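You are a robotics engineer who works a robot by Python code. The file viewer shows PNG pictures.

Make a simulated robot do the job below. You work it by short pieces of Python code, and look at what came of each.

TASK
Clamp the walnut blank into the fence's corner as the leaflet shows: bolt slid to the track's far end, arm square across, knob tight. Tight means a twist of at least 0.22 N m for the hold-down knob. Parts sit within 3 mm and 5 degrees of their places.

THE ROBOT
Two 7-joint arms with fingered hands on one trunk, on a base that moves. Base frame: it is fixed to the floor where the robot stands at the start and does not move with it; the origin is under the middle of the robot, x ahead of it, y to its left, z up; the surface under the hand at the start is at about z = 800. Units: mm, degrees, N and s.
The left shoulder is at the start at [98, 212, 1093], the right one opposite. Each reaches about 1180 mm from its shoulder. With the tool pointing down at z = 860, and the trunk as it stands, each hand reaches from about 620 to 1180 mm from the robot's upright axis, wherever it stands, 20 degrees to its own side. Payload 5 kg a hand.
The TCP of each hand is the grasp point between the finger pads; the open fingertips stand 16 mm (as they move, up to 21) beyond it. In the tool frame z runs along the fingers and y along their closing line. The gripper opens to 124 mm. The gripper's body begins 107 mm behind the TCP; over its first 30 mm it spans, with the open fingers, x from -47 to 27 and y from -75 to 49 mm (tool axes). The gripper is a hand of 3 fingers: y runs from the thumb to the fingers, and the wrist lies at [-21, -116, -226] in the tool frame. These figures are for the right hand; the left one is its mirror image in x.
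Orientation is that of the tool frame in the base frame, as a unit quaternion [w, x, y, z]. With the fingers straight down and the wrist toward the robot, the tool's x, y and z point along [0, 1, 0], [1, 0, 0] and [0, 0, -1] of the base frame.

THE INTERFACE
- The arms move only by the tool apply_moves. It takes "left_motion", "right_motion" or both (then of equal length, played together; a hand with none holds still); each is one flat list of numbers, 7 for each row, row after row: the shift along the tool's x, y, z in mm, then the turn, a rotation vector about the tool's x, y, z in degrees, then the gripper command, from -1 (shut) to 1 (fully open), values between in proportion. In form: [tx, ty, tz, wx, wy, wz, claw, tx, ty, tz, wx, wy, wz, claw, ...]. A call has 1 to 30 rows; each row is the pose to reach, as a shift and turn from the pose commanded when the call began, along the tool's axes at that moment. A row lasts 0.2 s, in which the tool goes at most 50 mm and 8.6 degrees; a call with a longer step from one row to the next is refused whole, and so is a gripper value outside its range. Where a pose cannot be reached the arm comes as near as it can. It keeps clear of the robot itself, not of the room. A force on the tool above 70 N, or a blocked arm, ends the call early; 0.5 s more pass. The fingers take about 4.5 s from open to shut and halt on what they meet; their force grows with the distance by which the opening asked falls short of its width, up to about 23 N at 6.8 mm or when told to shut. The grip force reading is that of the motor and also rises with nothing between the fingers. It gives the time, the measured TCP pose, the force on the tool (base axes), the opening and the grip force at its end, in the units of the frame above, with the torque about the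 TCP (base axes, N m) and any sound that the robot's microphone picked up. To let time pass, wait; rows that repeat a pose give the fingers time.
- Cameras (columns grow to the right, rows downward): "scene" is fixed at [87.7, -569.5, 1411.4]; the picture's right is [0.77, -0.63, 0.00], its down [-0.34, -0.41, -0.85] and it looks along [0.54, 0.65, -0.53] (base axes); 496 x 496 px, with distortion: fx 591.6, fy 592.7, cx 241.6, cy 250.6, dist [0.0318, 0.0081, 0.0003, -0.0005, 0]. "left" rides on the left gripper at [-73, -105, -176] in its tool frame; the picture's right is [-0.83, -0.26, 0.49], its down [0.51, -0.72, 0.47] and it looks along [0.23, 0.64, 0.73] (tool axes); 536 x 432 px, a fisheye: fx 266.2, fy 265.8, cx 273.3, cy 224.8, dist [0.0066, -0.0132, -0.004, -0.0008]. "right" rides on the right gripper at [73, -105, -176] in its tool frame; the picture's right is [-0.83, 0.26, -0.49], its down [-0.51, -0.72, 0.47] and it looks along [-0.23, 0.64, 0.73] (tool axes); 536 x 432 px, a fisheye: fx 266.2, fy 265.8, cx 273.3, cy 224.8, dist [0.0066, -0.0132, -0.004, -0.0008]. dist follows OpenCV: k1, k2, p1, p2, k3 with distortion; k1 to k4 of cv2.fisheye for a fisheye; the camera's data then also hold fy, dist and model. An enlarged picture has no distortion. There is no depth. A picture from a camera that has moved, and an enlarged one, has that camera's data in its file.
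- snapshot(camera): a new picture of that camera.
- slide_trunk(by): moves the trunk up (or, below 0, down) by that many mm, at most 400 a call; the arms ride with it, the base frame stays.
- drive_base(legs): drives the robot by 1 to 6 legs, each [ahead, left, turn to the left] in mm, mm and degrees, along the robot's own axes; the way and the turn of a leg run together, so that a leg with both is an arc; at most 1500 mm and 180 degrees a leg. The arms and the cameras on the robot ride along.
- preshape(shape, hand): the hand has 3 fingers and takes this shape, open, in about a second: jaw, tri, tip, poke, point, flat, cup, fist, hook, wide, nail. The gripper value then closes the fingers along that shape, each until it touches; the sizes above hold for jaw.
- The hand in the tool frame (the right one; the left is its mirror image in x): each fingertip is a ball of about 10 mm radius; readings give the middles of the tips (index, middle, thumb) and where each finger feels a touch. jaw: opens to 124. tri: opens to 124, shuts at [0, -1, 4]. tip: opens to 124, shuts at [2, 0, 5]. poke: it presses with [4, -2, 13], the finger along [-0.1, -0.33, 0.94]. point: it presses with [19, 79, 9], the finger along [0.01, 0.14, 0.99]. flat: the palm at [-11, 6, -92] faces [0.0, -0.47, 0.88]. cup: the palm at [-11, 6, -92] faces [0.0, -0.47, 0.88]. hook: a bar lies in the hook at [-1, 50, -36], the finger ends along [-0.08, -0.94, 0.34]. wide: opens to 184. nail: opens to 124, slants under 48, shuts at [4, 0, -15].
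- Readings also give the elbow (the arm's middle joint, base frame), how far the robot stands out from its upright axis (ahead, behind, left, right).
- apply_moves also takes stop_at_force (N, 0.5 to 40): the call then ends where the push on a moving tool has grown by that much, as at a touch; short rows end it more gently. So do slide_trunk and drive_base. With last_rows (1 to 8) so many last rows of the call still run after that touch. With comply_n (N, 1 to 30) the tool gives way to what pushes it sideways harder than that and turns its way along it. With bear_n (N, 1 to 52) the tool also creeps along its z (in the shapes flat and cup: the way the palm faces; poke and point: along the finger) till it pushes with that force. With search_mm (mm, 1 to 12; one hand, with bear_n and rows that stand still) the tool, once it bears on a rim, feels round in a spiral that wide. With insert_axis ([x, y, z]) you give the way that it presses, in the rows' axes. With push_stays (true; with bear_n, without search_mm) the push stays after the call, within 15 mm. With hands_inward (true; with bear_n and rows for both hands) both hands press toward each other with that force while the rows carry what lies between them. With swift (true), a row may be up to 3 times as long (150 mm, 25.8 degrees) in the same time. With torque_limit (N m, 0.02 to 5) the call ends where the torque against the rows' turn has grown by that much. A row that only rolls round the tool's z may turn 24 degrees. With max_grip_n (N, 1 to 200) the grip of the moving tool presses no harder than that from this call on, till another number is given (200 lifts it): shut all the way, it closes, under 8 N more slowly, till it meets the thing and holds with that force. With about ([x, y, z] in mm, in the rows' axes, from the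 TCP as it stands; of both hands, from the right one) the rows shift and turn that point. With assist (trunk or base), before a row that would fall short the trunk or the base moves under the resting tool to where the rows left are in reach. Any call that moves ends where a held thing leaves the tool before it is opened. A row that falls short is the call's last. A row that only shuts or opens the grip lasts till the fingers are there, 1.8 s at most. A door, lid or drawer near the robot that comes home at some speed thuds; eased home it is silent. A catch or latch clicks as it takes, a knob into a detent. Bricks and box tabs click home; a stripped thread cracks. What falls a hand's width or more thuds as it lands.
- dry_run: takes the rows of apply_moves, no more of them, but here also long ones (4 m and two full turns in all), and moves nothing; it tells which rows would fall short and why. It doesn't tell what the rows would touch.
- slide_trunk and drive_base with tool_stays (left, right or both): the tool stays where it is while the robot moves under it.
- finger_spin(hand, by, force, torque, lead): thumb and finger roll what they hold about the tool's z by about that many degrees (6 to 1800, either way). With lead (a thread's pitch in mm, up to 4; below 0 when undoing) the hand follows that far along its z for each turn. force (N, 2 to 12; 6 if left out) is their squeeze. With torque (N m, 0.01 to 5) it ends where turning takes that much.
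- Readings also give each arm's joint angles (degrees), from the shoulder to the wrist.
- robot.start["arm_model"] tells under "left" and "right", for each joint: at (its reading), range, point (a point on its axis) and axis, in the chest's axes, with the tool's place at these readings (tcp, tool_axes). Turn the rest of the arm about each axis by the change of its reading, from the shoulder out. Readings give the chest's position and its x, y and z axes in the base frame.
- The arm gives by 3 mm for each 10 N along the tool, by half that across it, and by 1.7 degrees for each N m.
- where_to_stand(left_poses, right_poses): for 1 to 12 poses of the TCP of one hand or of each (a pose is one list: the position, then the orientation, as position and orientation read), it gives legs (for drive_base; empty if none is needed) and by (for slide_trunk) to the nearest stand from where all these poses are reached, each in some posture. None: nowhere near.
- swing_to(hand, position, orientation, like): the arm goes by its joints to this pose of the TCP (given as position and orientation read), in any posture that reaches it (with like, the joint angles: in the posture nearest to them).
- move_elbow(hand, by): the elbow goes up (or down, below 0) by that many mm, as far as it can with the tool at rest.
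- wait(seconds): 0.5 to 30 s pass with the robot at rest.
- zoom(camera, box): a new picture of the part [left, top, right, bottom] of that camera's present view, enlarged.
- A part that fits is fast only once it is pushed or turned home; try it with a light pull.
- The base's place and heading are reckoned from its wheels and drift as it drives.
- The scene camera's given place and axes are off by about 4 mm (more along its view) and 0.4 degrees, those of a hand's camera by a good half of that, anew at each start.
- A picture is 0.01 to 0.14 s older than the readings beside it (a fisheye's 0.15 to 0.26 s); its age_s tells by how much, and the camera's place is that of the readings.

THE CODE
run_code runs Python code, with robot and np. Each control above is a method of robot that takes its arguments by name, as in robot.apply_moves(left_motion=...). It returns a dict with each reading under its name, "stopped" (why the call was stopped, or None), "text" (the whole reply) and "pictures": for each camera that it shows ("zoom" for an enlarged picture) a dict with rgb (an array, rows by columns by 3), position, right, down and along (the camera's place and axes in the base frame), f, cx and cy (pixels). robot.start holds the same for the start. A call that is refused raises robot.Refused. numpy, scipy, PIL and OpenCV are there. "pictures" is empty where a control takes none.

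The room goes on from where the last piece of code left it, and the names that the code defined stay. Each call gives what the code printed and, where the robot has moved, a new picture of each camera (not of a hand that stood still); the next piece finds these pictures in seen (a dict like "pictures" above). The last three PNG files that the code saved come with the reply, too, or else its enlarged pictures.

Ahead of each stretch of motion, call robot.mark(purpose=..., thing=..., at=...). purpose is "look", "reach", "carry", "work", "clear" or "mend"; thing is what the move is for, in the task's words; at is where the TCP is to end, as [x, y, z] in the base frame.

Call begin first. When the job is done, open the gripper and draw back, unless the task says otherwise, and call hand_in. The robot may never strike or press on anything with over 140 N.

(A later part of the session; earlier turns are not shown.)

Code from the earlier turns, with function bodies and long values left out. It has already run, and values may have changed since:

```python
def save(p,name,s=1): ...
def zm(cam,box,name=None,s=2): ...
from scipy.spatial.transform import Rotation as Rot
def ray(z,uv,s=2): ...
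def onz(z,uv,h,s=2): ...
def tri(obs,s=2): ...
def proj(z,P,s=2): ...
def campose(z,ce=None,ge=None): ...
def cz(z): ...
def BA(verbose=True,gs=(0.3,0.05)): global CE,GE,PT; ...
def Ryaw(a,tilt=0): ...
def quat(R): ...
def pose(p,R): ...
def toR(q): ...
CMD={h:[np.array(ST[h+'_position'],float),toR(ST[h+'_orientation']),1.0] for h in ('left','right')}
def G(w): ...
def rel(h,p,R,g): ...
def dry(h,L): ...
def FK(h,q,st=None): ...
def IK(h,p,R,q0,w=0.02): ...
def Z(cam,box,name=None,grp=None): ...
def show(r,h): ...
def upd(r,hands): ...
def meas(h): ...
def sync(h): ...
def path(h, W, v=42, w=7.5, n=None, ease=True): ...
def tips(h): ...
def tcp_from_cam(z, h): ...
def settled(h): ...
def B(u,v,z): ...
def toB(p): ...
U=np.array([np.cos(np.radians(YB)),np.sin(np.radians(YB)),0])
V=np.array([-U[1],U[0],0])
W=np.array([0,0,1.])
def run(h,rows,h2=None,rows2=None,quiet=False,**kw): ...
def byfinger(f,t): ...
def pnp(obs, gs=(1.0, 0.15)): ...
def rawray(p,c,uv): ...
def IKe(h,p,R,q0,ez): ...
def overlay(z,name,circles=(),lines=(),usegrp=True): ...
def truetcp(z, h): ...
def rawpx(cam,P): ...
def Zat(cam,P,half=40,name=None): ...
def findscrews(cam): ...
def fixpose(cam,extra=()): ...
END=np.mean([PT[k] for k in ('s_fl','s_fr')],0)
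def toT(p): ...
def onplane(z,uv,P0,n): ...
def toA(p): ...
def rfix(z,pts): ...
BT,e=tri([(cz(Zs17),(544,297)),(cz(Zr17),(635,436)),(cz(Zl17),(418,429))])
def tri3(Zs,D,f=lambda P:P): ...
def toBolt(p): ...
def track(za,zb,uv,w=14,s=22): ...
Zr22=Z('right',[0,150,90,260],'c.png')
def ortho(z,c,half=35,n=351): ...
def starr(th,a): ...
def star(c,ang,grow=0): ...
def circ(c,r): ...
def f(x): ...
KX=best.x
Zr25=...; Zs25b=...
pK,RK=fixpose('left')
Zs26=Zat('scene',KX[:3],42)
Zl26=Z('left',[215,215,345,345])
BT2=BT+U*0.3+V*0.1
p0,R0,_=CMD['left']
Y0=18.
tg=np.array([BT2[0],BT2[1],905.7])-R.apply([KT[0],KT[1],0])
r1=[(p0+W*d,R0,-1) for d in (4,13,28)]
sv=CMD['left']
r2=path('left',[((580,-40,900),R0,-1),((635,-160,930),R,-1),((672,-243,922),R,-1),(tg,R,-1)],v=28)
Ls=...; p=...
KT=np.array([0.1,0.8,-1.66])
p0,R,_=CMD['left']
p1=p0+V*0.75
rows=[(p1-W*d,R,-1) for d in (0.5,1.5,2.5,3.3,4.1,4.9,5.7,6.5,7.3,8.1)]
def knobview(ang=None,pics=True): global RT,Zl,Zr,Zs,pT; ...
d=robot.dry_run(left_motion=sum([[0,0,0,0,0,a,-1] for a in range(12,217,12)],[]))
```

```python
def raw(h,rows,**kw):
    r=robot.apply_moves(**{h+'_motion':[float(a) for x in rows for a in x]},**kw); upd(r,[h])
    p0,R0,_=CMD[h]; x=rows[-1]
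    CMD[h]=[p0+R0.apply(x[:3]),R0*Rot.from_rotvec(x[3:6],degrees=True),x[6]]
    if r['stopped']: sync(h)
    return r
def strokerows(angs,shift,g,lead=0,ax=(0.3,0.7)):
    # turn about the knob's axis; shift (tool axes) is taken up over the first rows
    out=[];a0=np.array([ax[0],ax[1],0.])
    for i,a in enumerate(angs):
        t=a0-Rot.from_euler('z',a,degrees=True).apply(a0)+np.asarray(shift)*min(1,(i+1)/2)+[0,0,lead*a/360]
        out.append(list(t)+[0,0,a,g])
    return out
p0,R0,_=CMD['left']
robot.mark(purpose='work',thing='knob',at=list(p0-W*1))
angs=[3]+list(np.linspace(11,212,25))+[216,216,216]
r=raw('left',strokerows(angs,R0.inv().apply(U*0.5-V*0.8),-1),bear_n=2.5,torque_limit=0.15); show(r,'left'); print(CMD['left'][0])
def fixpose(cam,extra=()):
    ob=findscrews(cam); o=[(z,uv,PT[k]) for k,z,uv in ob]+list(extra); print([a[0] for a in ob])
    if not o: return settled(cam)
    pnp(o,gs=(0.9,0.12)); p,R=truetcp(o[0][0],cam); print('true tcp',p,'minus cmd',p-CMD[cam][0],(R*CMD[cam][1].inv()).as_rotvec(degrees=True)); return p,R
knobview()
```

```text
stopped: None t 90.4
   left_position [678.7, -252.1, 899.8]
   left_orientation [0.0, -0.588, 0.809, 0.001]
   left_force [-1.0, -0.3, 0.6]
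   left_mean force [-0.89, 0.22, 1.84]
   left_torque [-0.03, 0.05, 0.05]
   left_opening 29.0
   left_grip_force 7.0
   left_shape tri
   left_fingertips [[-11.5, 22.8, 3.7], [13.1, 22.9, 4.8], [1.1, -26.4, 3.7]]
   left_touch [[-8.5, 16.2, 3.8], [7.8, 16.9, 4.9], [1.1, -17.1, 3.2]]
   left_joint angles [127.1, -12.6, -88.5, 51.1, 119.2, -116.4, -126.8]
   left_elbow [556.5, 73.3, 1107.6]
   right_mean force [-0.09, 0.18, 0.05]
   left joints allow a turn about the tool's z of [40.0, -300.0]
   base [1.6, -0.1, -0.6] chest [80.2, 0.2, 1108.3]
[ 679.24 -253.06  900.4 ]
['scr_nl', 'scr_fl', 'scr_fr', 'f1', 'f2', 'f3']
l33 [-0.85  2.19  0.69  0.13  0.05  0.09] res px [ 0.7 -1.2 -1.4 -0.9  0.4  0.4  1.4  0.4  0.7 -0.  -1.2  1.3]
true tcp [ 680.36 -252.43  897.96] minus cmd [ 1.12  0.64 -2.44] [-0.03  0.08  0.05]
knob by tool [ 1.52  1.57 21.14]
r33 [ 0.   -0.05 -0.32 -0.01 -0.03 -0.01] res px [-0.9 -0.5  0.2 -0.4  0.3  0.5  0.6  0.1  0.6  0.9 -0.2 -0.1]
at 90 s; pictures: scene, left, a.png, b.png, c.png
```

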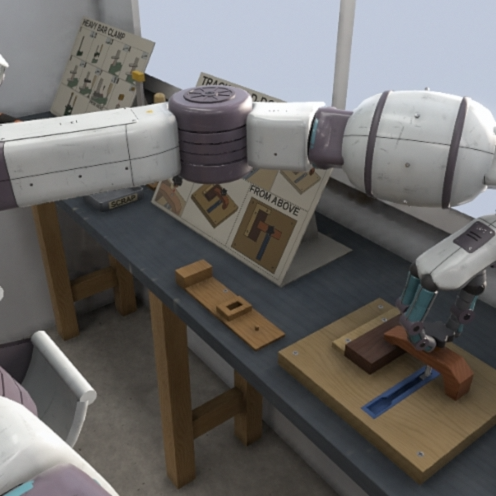

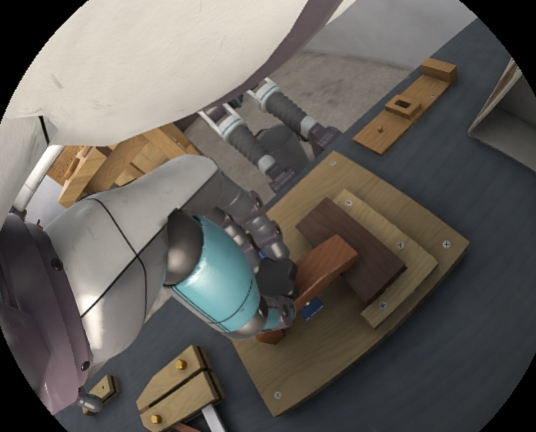

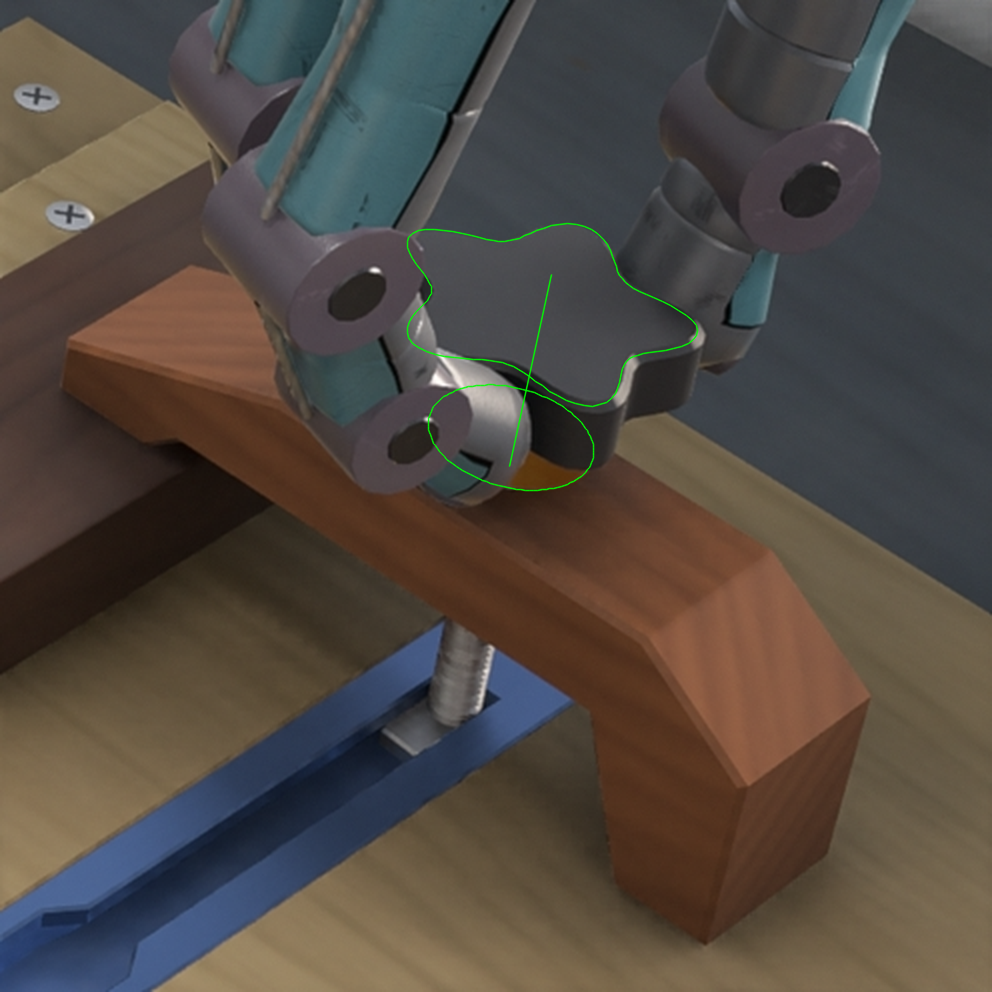

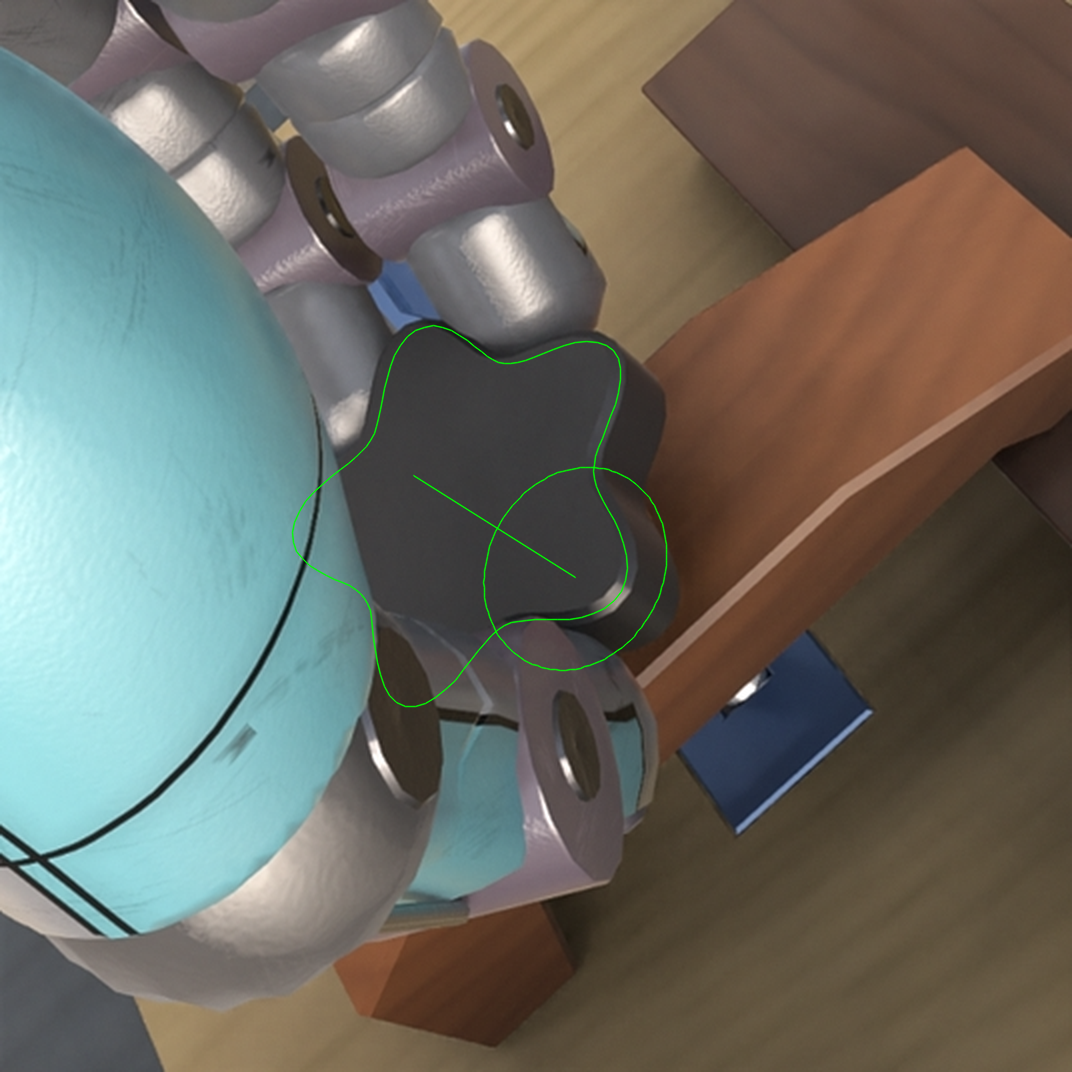

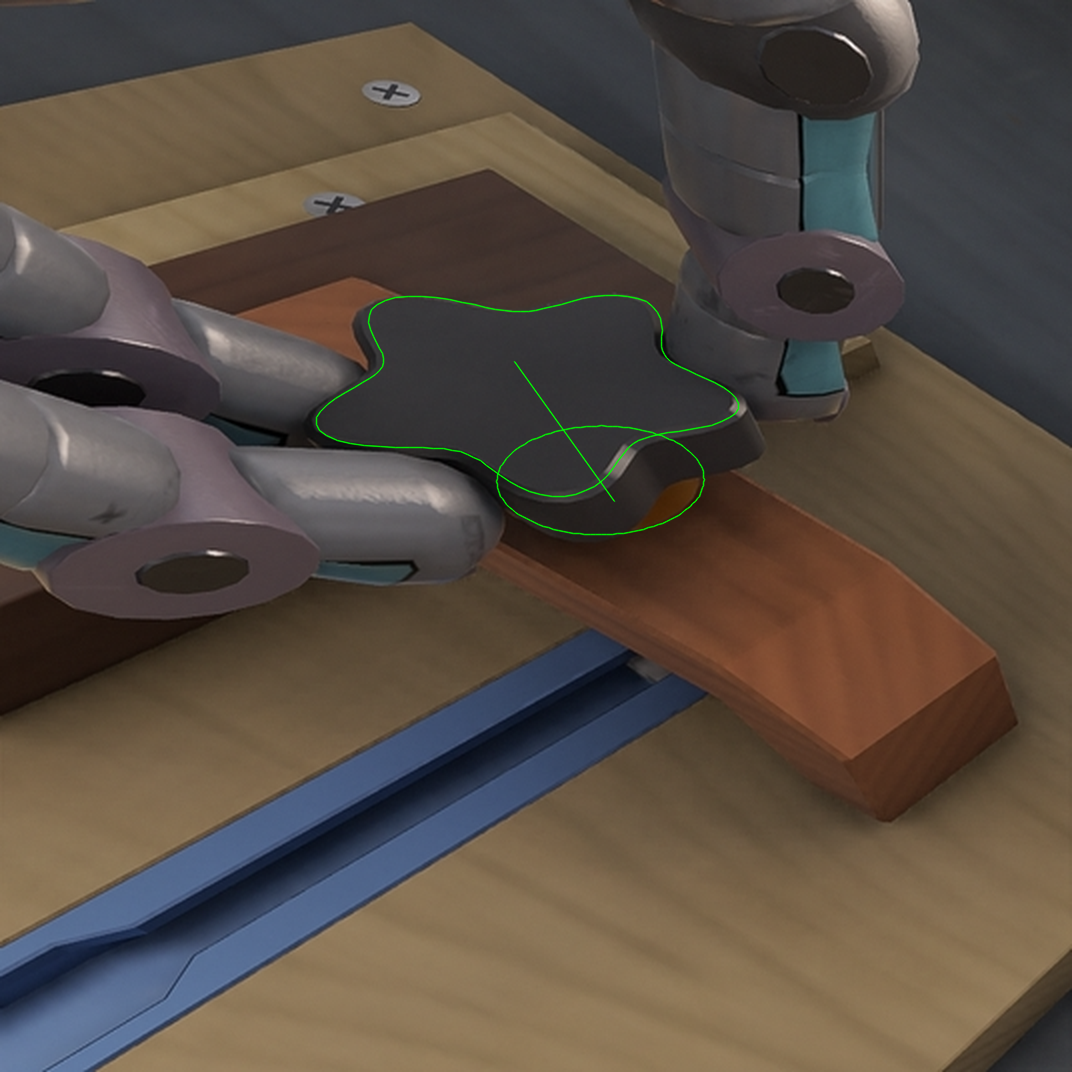

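```python
CMD['left'][0][2]=899.6
p0,R0,_=CMD['left']
robot.mark(purpose='work',thing='knob',at=list(p0+W*3))
sh=-U*0.6-V*0.8
r=run('left',[(p0+sh+W*d,R0,-1) for d in (1.2,2.3,3.2,3.2,3.2,3.2)])
knobview()
a=Zat('scene',END+[-6,0,0],18); overlay(a,'b.png',[],[[BT,BT-W*58.5]])
```

```text
stopped: None t 91.7
   left_position [677.4, -253.0, 899.0]
   left_orientation [0.0, -0.589, 0.808, 0.0]
   left_force [0.8, -0.5, -2.1]
   left_mean force [0.27, 0.1, -2.36]
   left_torque [0.04, 0.05, 0.02]
   left_opening 28.5
   left_grip_force 7.3
   left_shape tri
   left_fingertips [[-11.5, 22.8, 3.7], [13.1, 22.9, 4.8], [1.1, -26.4, 3.7]]
   left_touch [[-7.9, 16.6, 3.6], [8.5, 17.4, 5.1], [1.1, -17.6, 3.5]]
   left_joint angles [128.3, -12.7, -90.8, 51.3, 121.5, -115.1, -127.2]
   left_elbow [555.4, 72.5, 1121.4]
   right_mean force [-0.26, 0.22, -0.05]
   left joints allow a turn about the tool's z of [40.0, -300.0]
   base [1.6, -0.1, -0.6] chest [80.4, -0.0, 1108.8]
   cmd [ 678.61 -253.84  902.8 ] err [-1.21  0.84 -3.8 ] [-0.   -0.    0.18]
['scr_nl', 'scr_fl', 'scr_fr', 'f1', 'f2', 'f3']
l34 [-0.77  2.19  0.06  0.16  0.04 -0.06] res px [ 0.3 -1.1 -0.8 -0.9  0.7  0.1  0.7  0.3  0.8  0.  -1.4  1.4]
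true tcp [ 678.73 -254.16  898.63] minus cmd [ 0.12 -0.32 -4.17] [ 0.05 -0.06  0.16]
knob by tool [-0.05 -0.23 21.81]
r34 [-0.05 -0.09  0.02 -0.01 -0.02  0.01] res px [-0.7 -0.6 -0.5 -0.3  0.8  0.4  0.5  0.2  0.8  0.8 -0.2 -0. ]
at 92 s; pictures: scene, a.png, c.png, b.png
```

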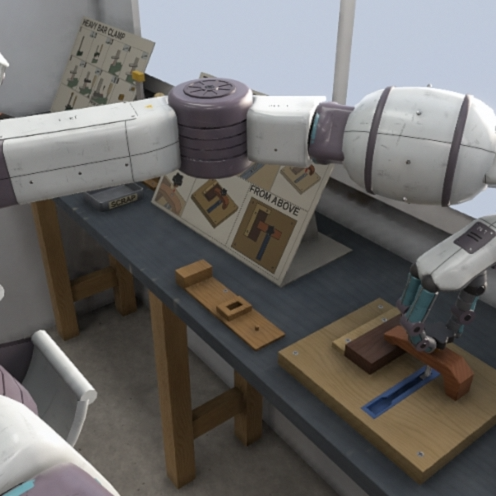

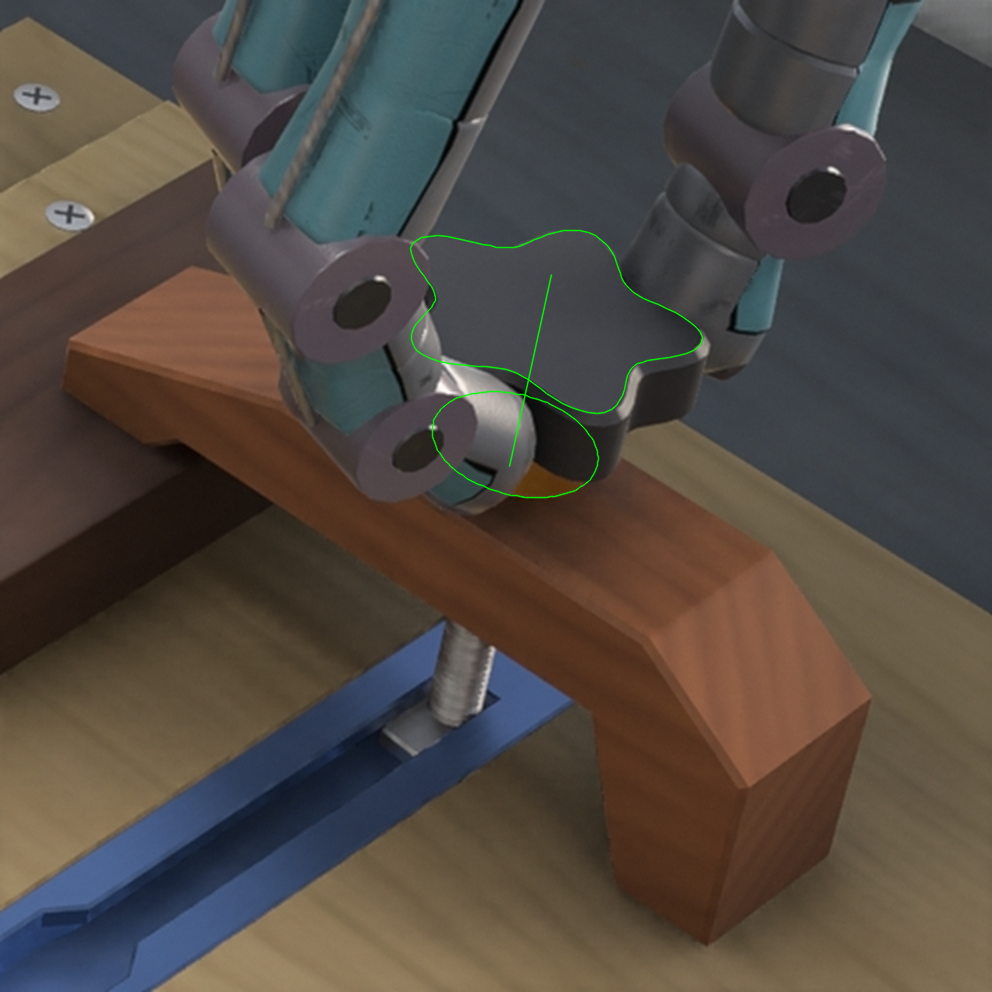

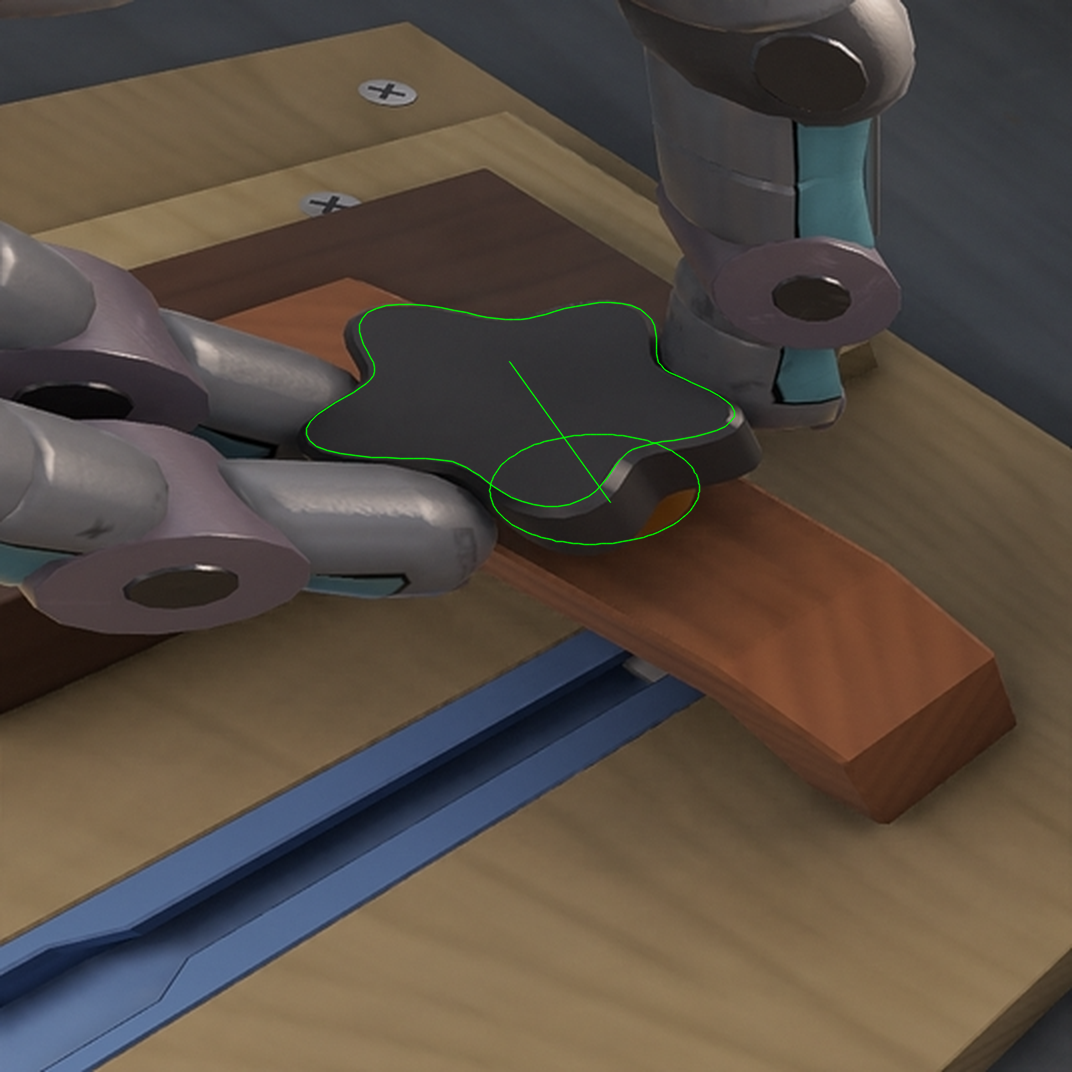

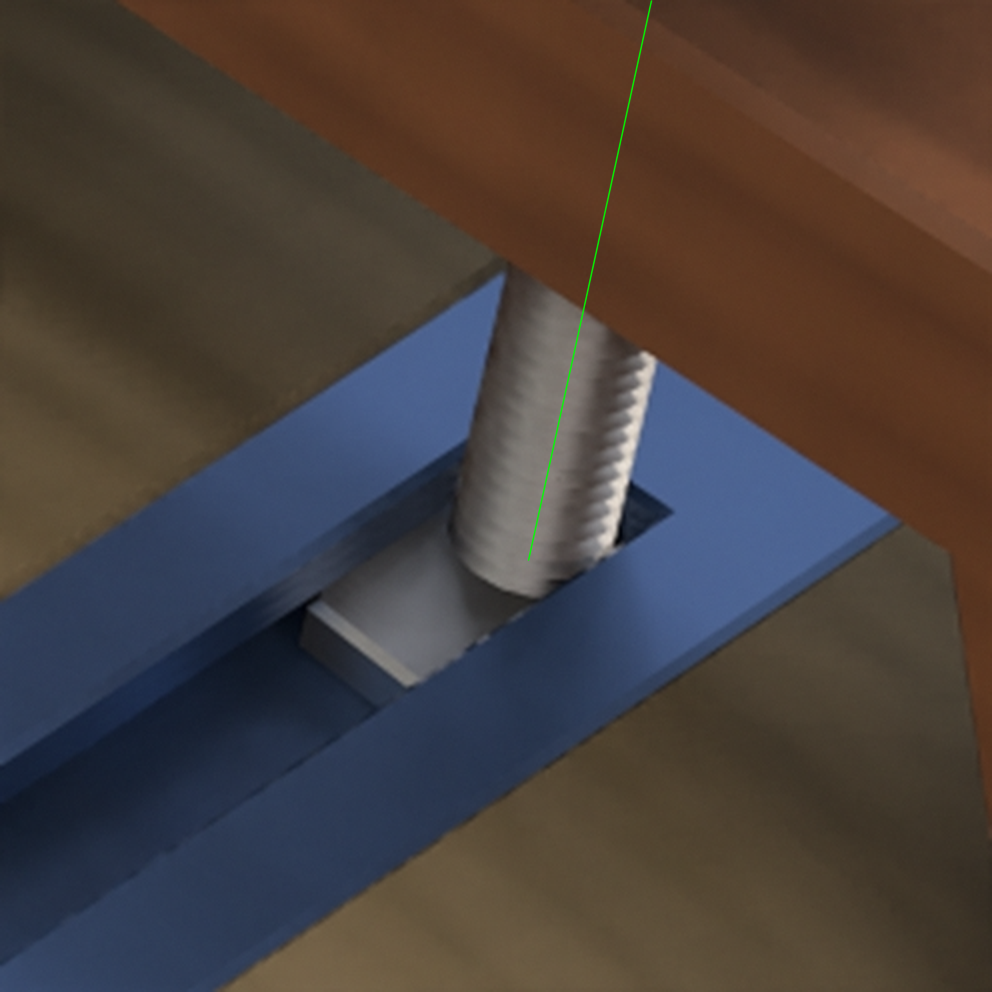

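```python
CMD['left'][0][2]=899.2
def regrip(back,target,grip=7):
    # open, roll back by 'back' degrees, end at the commanded point 'target', close
    p0,R0,_=CMD['left']; t=R0.inv().apply(np.asarray(target)-p0); h=t/2
    n=int(np.ceil((back-12)/21)); angs=np.linspace(6,back-6,n+1)
    rows=[[0,0,0,0,0,0,G(49)]]+[list(h)+[0,0,-a,G(55 if i<n-1 else 50)] for i,a in enumerate(angs)]+[list(t)+[0,0,-back,G(46)],list(t)+[0,0,-back,-1]]
    return raw('left',rows,max_grip_n=grip)
AX=np.array([0.3,0.7,0])
def tcpfor(axis_xy,z,yaw): return np.r_[axis_xy,z]-Ryaw(yaw).apply(AX)
tg=tcpfor([678.4,-253.2],898.1,18)
robot.mark(purpose='work',thing='knob',at=list(tg))
r=regrip(216,tg); show(r,'left')
knobview()
```

```text
stopped: None t 97.8
   left_position [676.5, -252.9, 899.1]
   left_orientation [-0.001, 0.589, 0.808, 0.0]
   left_force [0.2, 0.4, 0.1]
   left_torque [-0.02, 0.0, -0.01]
   left_opening 29.9
   left_grip_force 5.4
   left_shape tri
   left_fingertips [[-12.7, 22.0, 5.3], [12.8, 23.4, 5.3], [-0.2, -27.6, 2.3]]
   left_touch [[-7.9, 15.8, 5.5], [7.0, 16.9, 4.9], [-0.5, -19.0, 3.4]]
   left_joint angles [144.1, -2.0, -104.5, 96.3, 73.3, -89.2, 116.5]
   left_elbow [553.0, 157.0, 1240.2]
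   left joints allow a turn about the tool's z of [260.0, -80.0]
   base [1.6, -0.1, -0.6] chest [80.3, 0.1, 1108.5]
['scr_nl', 'scr_nr', 'scr_fr', 'f1']
l35 [ 0.17 -0.14  1.58 -0.07 -0.   -0.09] res px [-0.9 -0.5  1.1  0.5 -1.8  0.5  1.4 -0.6]
true tcp [ 677.28 -253.88  899.83] minus cmd [-0.55 -0.18  1.73] [ 0.06  0.06 -0.16]
knob by tool [ 0.01  0.24 23.01]
r35 [-0.1  -0.06  0.1  -0.01 -0.02  0.02] res px [-1.3 -0.7 -0.  -0.5  1.2  0.3  0.3  0.1  0.6  1.1 -0.2  0. ]
at 98 s; pictures: scene, left, a.png, b.png, c.png
```

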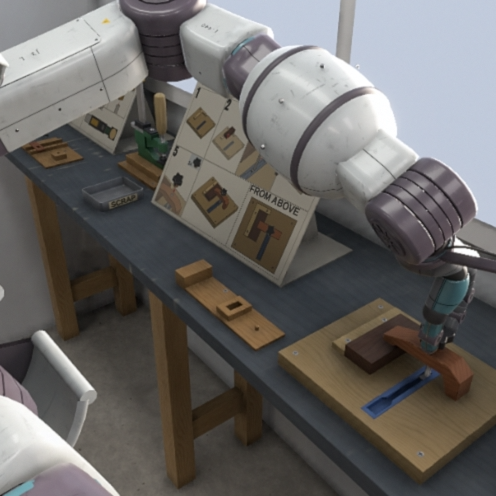

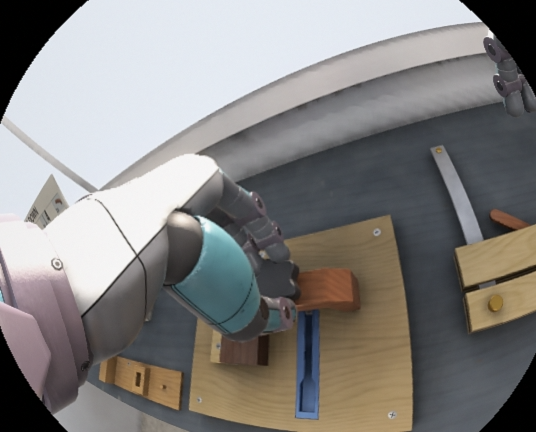

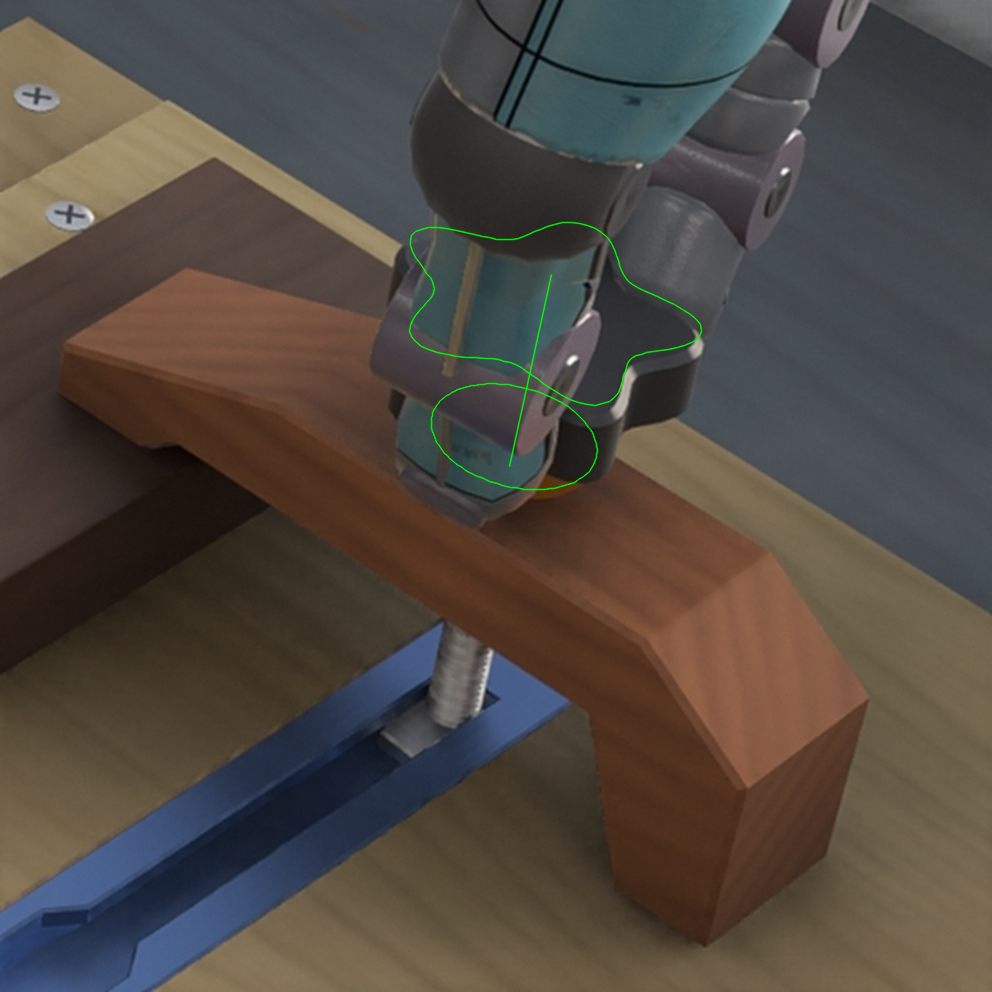

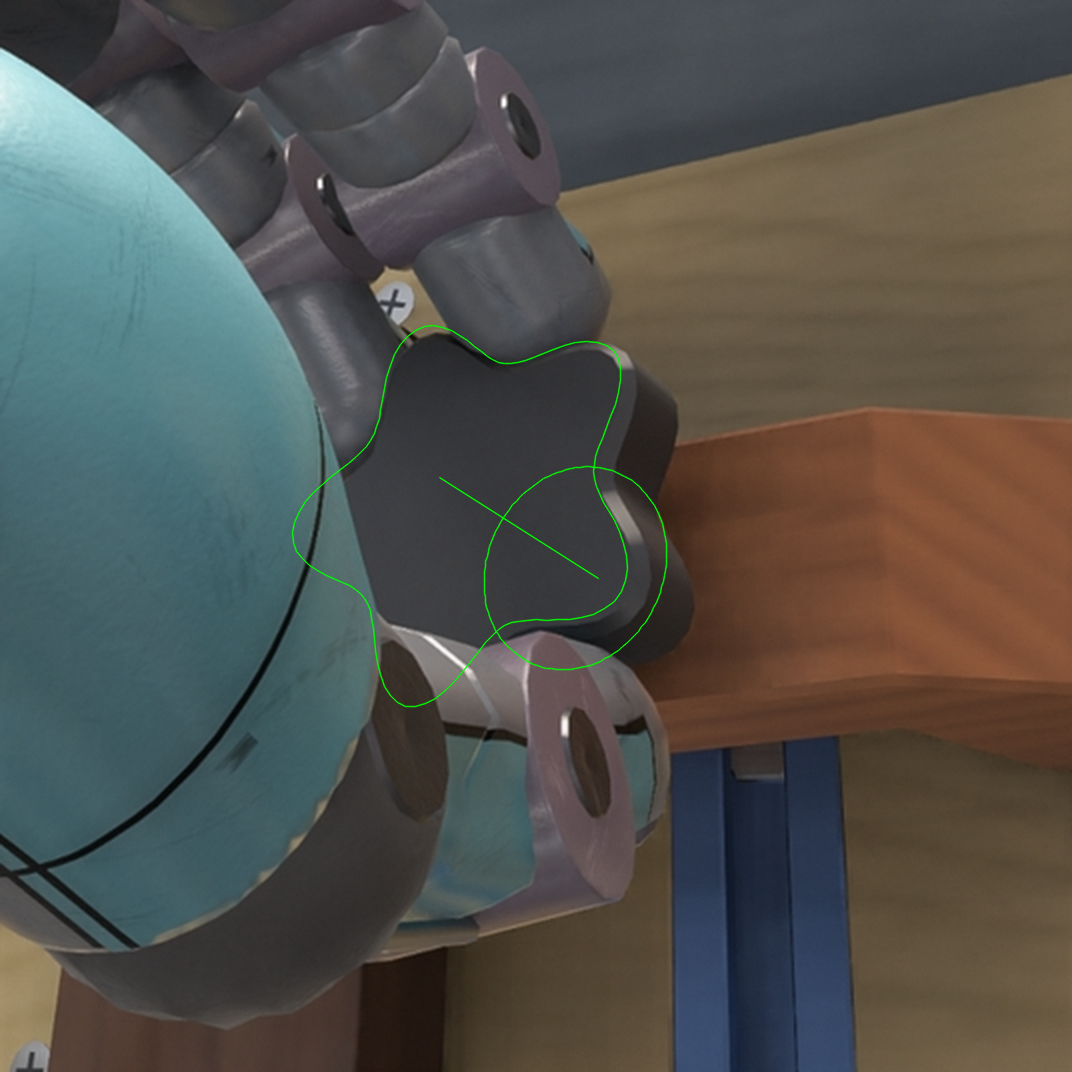

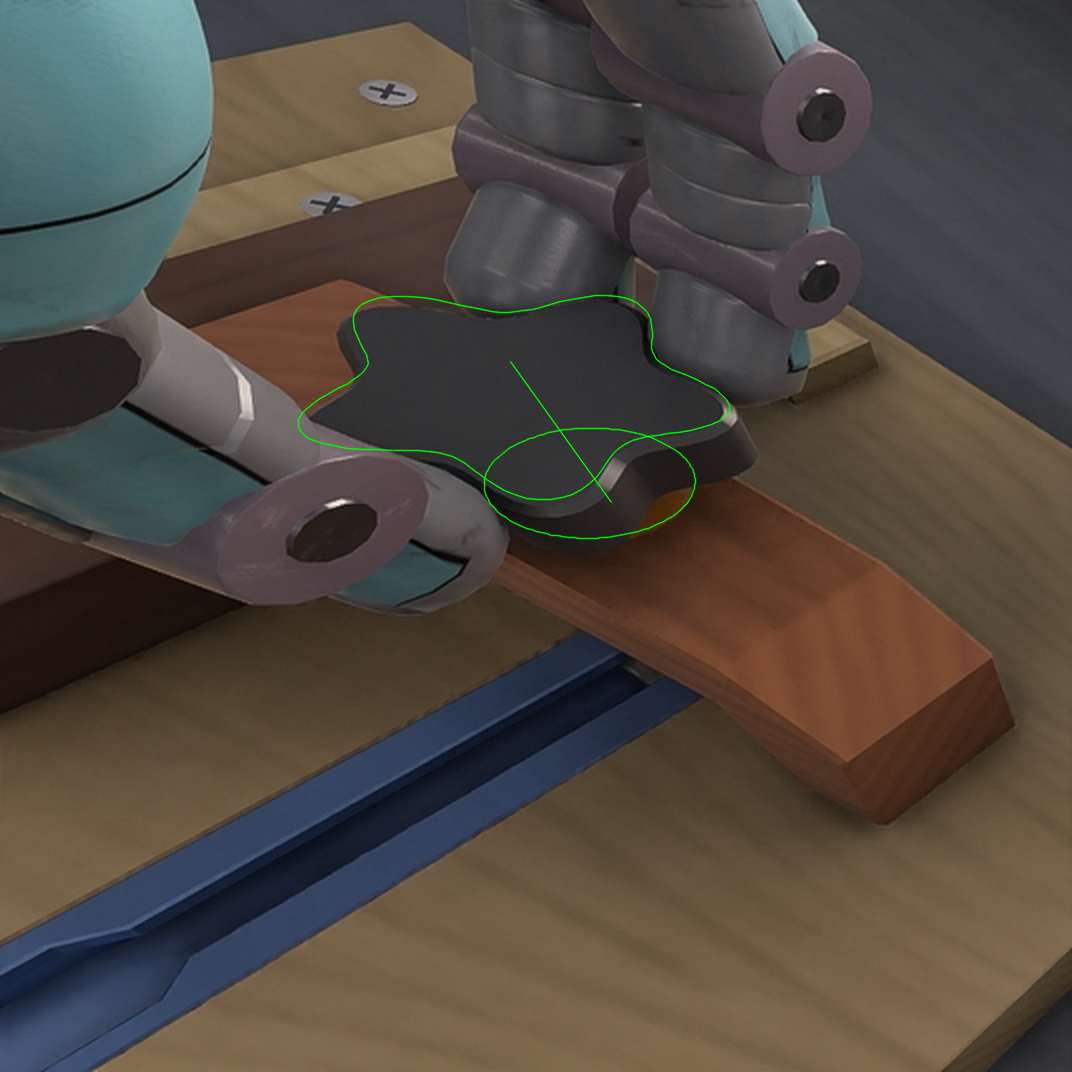

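```python
def stroke(total,target,step=12,**kw):
    p0,R0,_=CMD['left']; t=R0.inv().apply(np.asarray(target)-p0)
    n=int(np.ceil((total-10)/step)); angs=list(np.linspace(5,total-5,n+1))+[total,total]
    f=lambda a: AX-Rot.from_euler('z',a,degrees=True).apply(AX)
    rows=[list(f(a)+(t-f(total))*a/total)+[0,0,a,-1] for a in angs]
    return raw('left',rows,**kw)
def armpose():
    z=Zat('scene',BT+[0,0,-15],55)
    P={k:toBolt(onz(cz(z),track(Zs25b,z,uv,w=12,s=30),BT[2]+h))-toBolt(onz(cz(Zs25b),uv,BT[2]+h)) for k,uv,h in [('toe',(73,343),-22.3),('heel',(751,790),-22.7),('heel2',(874,701),-22.4),('foot',(388,733),-58.4),('blank',(214,158),-32.3)]}
    hl=(P['heel']+P['heel2'])/2
    print('arm yaw %.1f'%(0.85+np.degrees((hl[0]-P['toe'][0])/125.6)),'hole',(np.array([0.55,0.4,0])+hl*0.56+P['toe']*0.44)[:2],'foot',(P['foot']+[-0.35,0,0])[:2],'blank',P['blank'][:2])
    return z
AX=np.array([0.1,0.3,0])
tg=tcpfor([678.0,-253.6],897.4,-198)
robot.mark(purpose='work',thing='knob',at=list(tg))
try: r=stroke(216,tg,torque_limit=0.12)
except robot.Refused as e:
    print('refused',e); r=stroke(216,tg,step=8.3,torque_limit=0.12)
show(r,'left')
KT=np.array([0.0,0.3,0.6]); knobview(); armpose();
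```

```text
stopped: None t 102.3
   left_position [678.1, -250.7, 900.2]
   left_orientation [-0.002, -0.586, 0.81, -0.001]
   left_force [-0.3, -0.9, 1.3]
   left_torque [-0.01, -0.02, 0.0]
   left_opening 27.2
   left_grip_force 5.1
   left_shape tri
   left_fingertips [[-11.9, 23.9, 5.9], [12.8, 23.4, 5.3], [0.2, -26.5, 3.9]]
   left_touch [[-7.6, 16.1, 4.7], [7.1, 17.2, 4.5], [-0.2, -17.8, 4.3]]
   left_joint angles [129.9, -12.6, -93.4, 51.4, 124.2, -114.1, -128.5]
   left_elbow [555.6, 72.7, 1127.8]
   left joints allow a turn about the tool's z of [40.0, -300.0]
   base [1.6, 0.0, -0.6] chest [80.6, -0.5, 1108.1]
['scr_nl', 'scr_fl', 'scr_fr', 'f1', 'f2', 'f3']
l36 [ 0.55  1.23  0.51 -0.01 -0.19 -0.17] res px [-0.4 -1.  -1.9 -0.6  0.1  0.4  1.1  0.5  1.5  0.1 -0.1  0.6]
true tcp [ 679.03 -252.74  898.86] minus cmd [0.71 0.85 1.46] [-0.23  0.26  0.07]
knob by tool [ 0.7   1.16 19.79]
r36 [ 0.32  0.44 -0.01 -0.04 -0.02 -0.02] res px [-1.3 -0.2 -0.1 -0.1  1.1 -0.2  0.3 -0.2  0.7  0.7 -0.1  0.1]
arm yaw 1.0 hole [0.04 1.29] foot [-0.24  0.47] blank [-1.59  0.18]
at 102 s; pictures: scene, left, a.png, b.png, c.png
```

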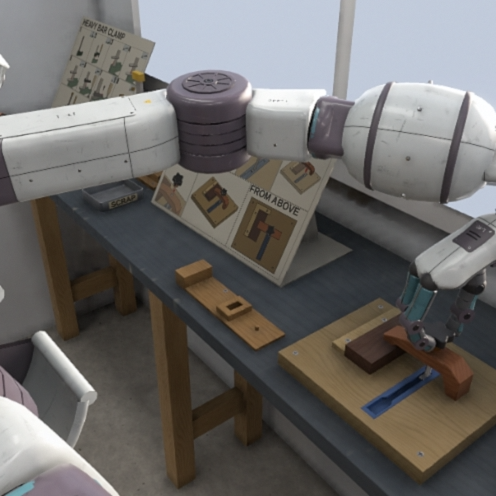

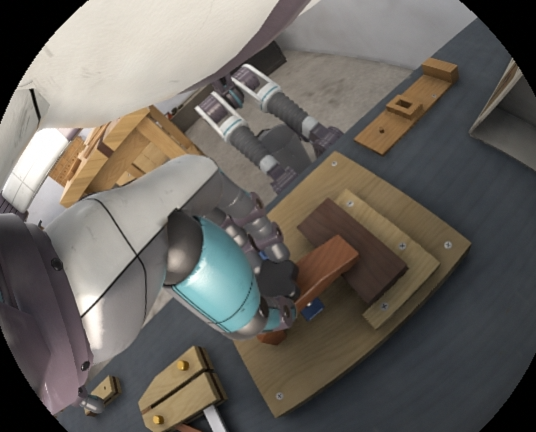

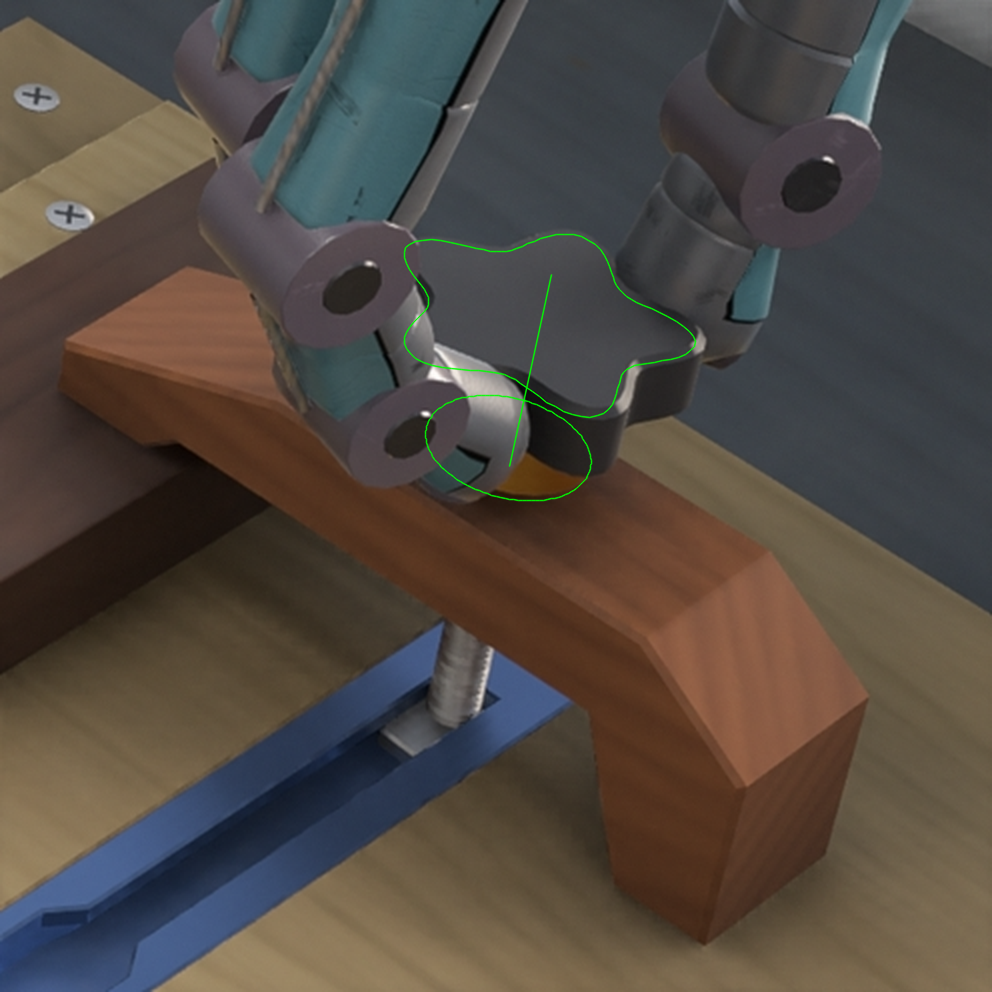

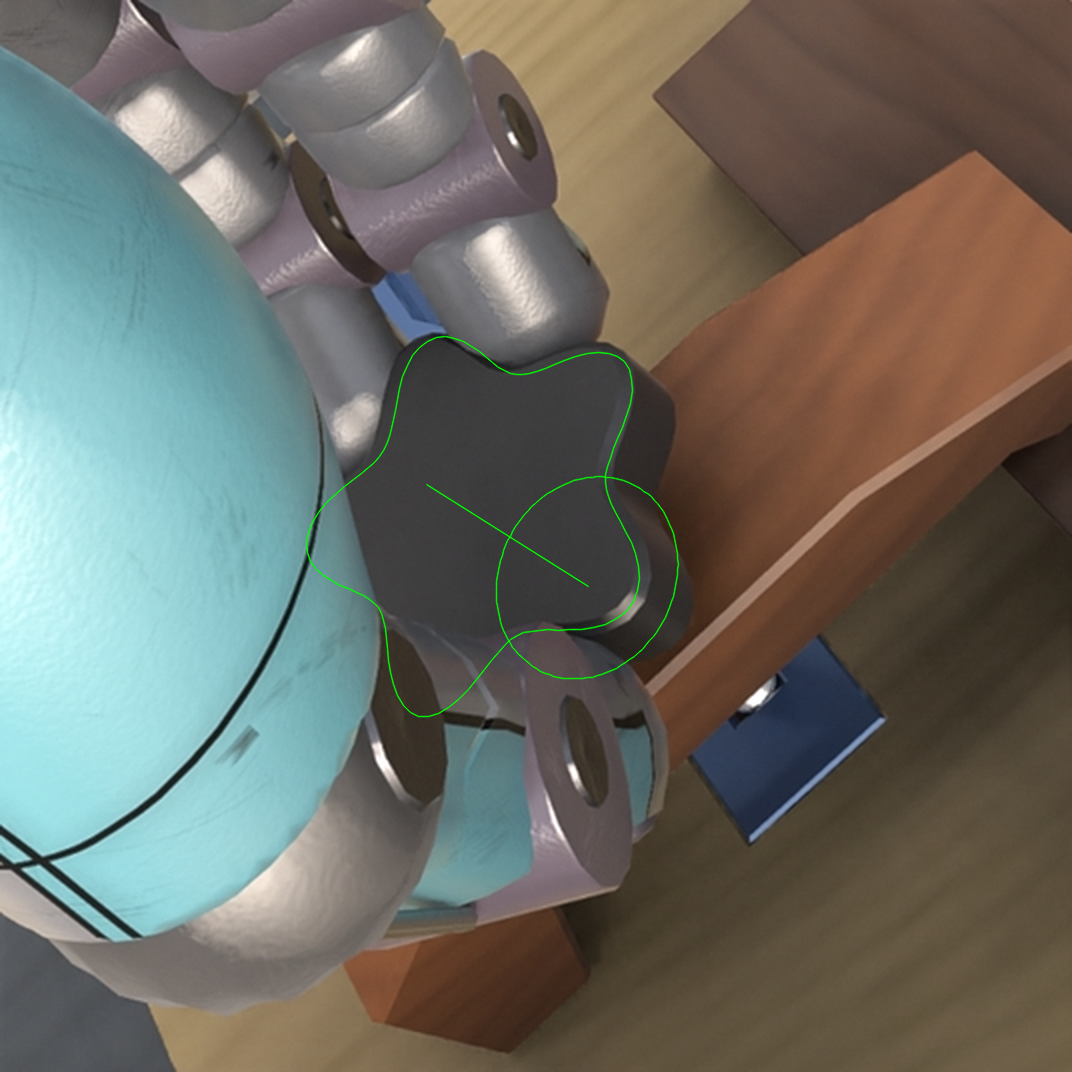

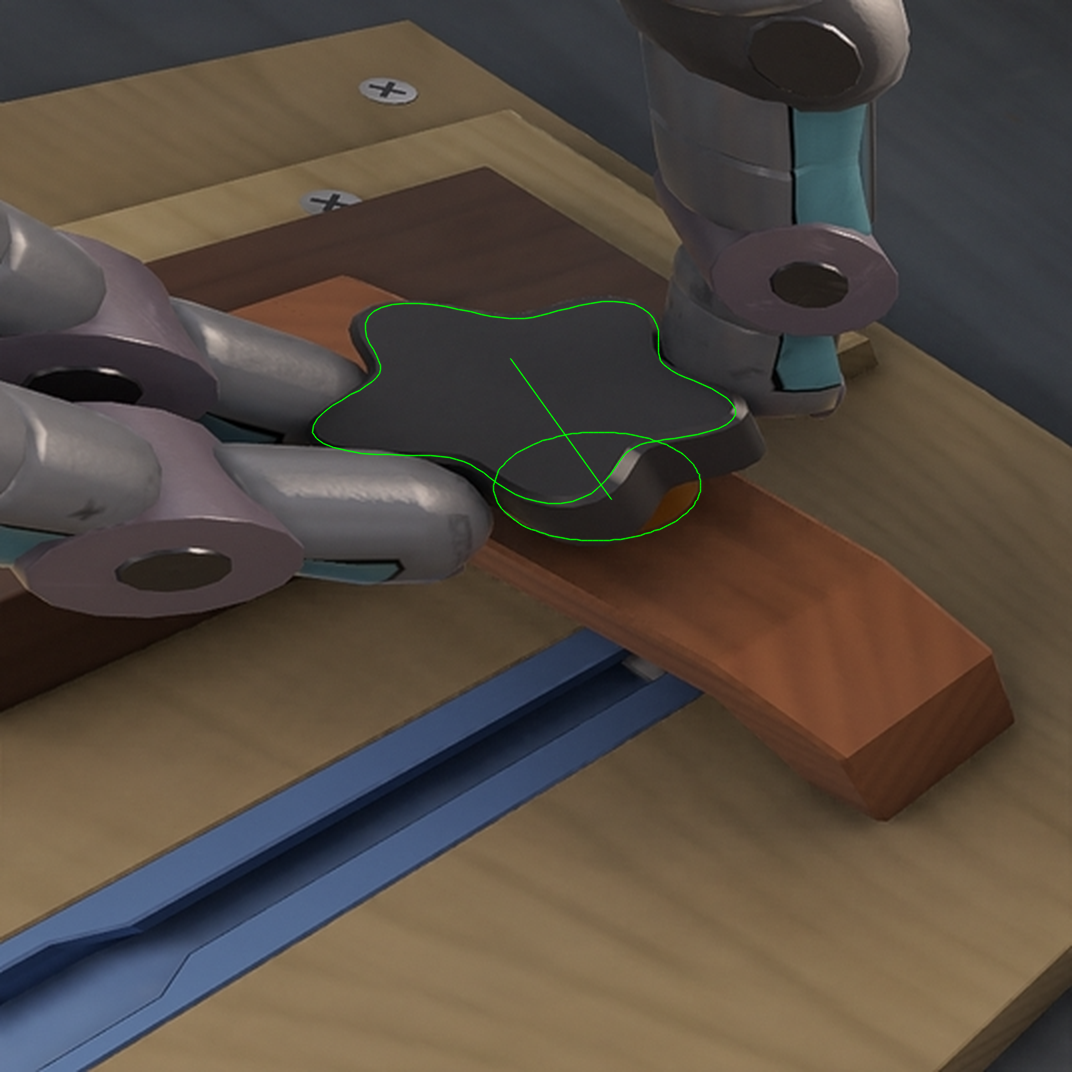

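```python
ZK=895.5; NS=2
def cycle():
    global ZK,NS,r
    tg=tcpfor([678.5,-253.5],ZK,18)
    robot.mark(purpose='work',thing='knob',at=list(tg))
    r=regrip(216,tg); print('regrip',r['stopped'],r['time_s'],r['left_opening'],r['left_grip_force'],r.get('left_touch'),r['left_force'])
    if r['stopped'] or not 24<r['left_opening']<33: return False
    ZK-=0.75
    r=stroke(216,tcpfor([677.9,-254.1],ZK,-198),torque_limit=0.12); NS+=1
    print('stroke',NS,r['stopped'],r['time_s'],r['left_opening'],r['left_force'],r['left_torque'],r['left_joint angles'],[ (k,v) for k,v in r.items() if 'sound' in k or 'hear' in k])
    armpose()
    return not r['stopped']
for i in range(2):
    if not cycle(): break
KT=np.array([0.0,0.3,-1.5]); knobview()
```

```text
regrip None 108.5 29.9 4.9 [[-7.5, 16.7, 5.3], [6.9, 17.4, 5.1], [0.5, -18.4, 3.9]] [-0.5, 0.1, -0.4]
stroke 3 None 113.2 28.3 [0.2, -0.2, 0.2] [0.04, -0.03, 0.0] [127.9, -12.8, -90.3, 51.0, 121.0, -115.5, -127.4] []
arm yaw 1.0 hole [0.14 0.85] foot [-0.12  0.37] blank [-2.78  0.05]
regrip None 119.4 30.9 5.2 [[-7.7, 16.3, 5.3], [5.1, 17.4, 5.2], [-0.3, -17.9, 2.8]] [0.4, 0.0, 0.4]
stroke 4 None 123.8 28.4 [0.8, -0.6, -0.3] [-0.02, 0.0, 0.05] [129.3, -12.5, -93.1, 51.4, 123.7, -113.7, -128.3] []
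arm yaw 1.0 hole [0.09 0.82] foot [0.11 0.75] blank [-1.81 -0.  ]
['scr_fl', 'scr_fr', 'f1', 'f2', 'f3']
l40 [ 1.29 -2.5   2.45 -0.91 -0.76 -1.51] res px [-3.3 -2.2  0.4  2.3  1.1  1.4  1.6 -0.7  0.7 -0.8]
true tcp [ 678.69 -254.48  895.5 ] minus cmd [ 0.47 -0.38  1.5 ] [-0.34  0.07  1.98]
knob by tool [ 0.43 -0.59 18.52]
r40 [-0.14 -0.12  0.36 -0.02  0.    0.01] res px [-0.8 -0.7 -0.5 -0.3  0.8  0.4  0.5  0.3  1.   0.5 -0.2  0. ]
at 124 s; pictures: scene, left, a.png, b.png, c.png
```

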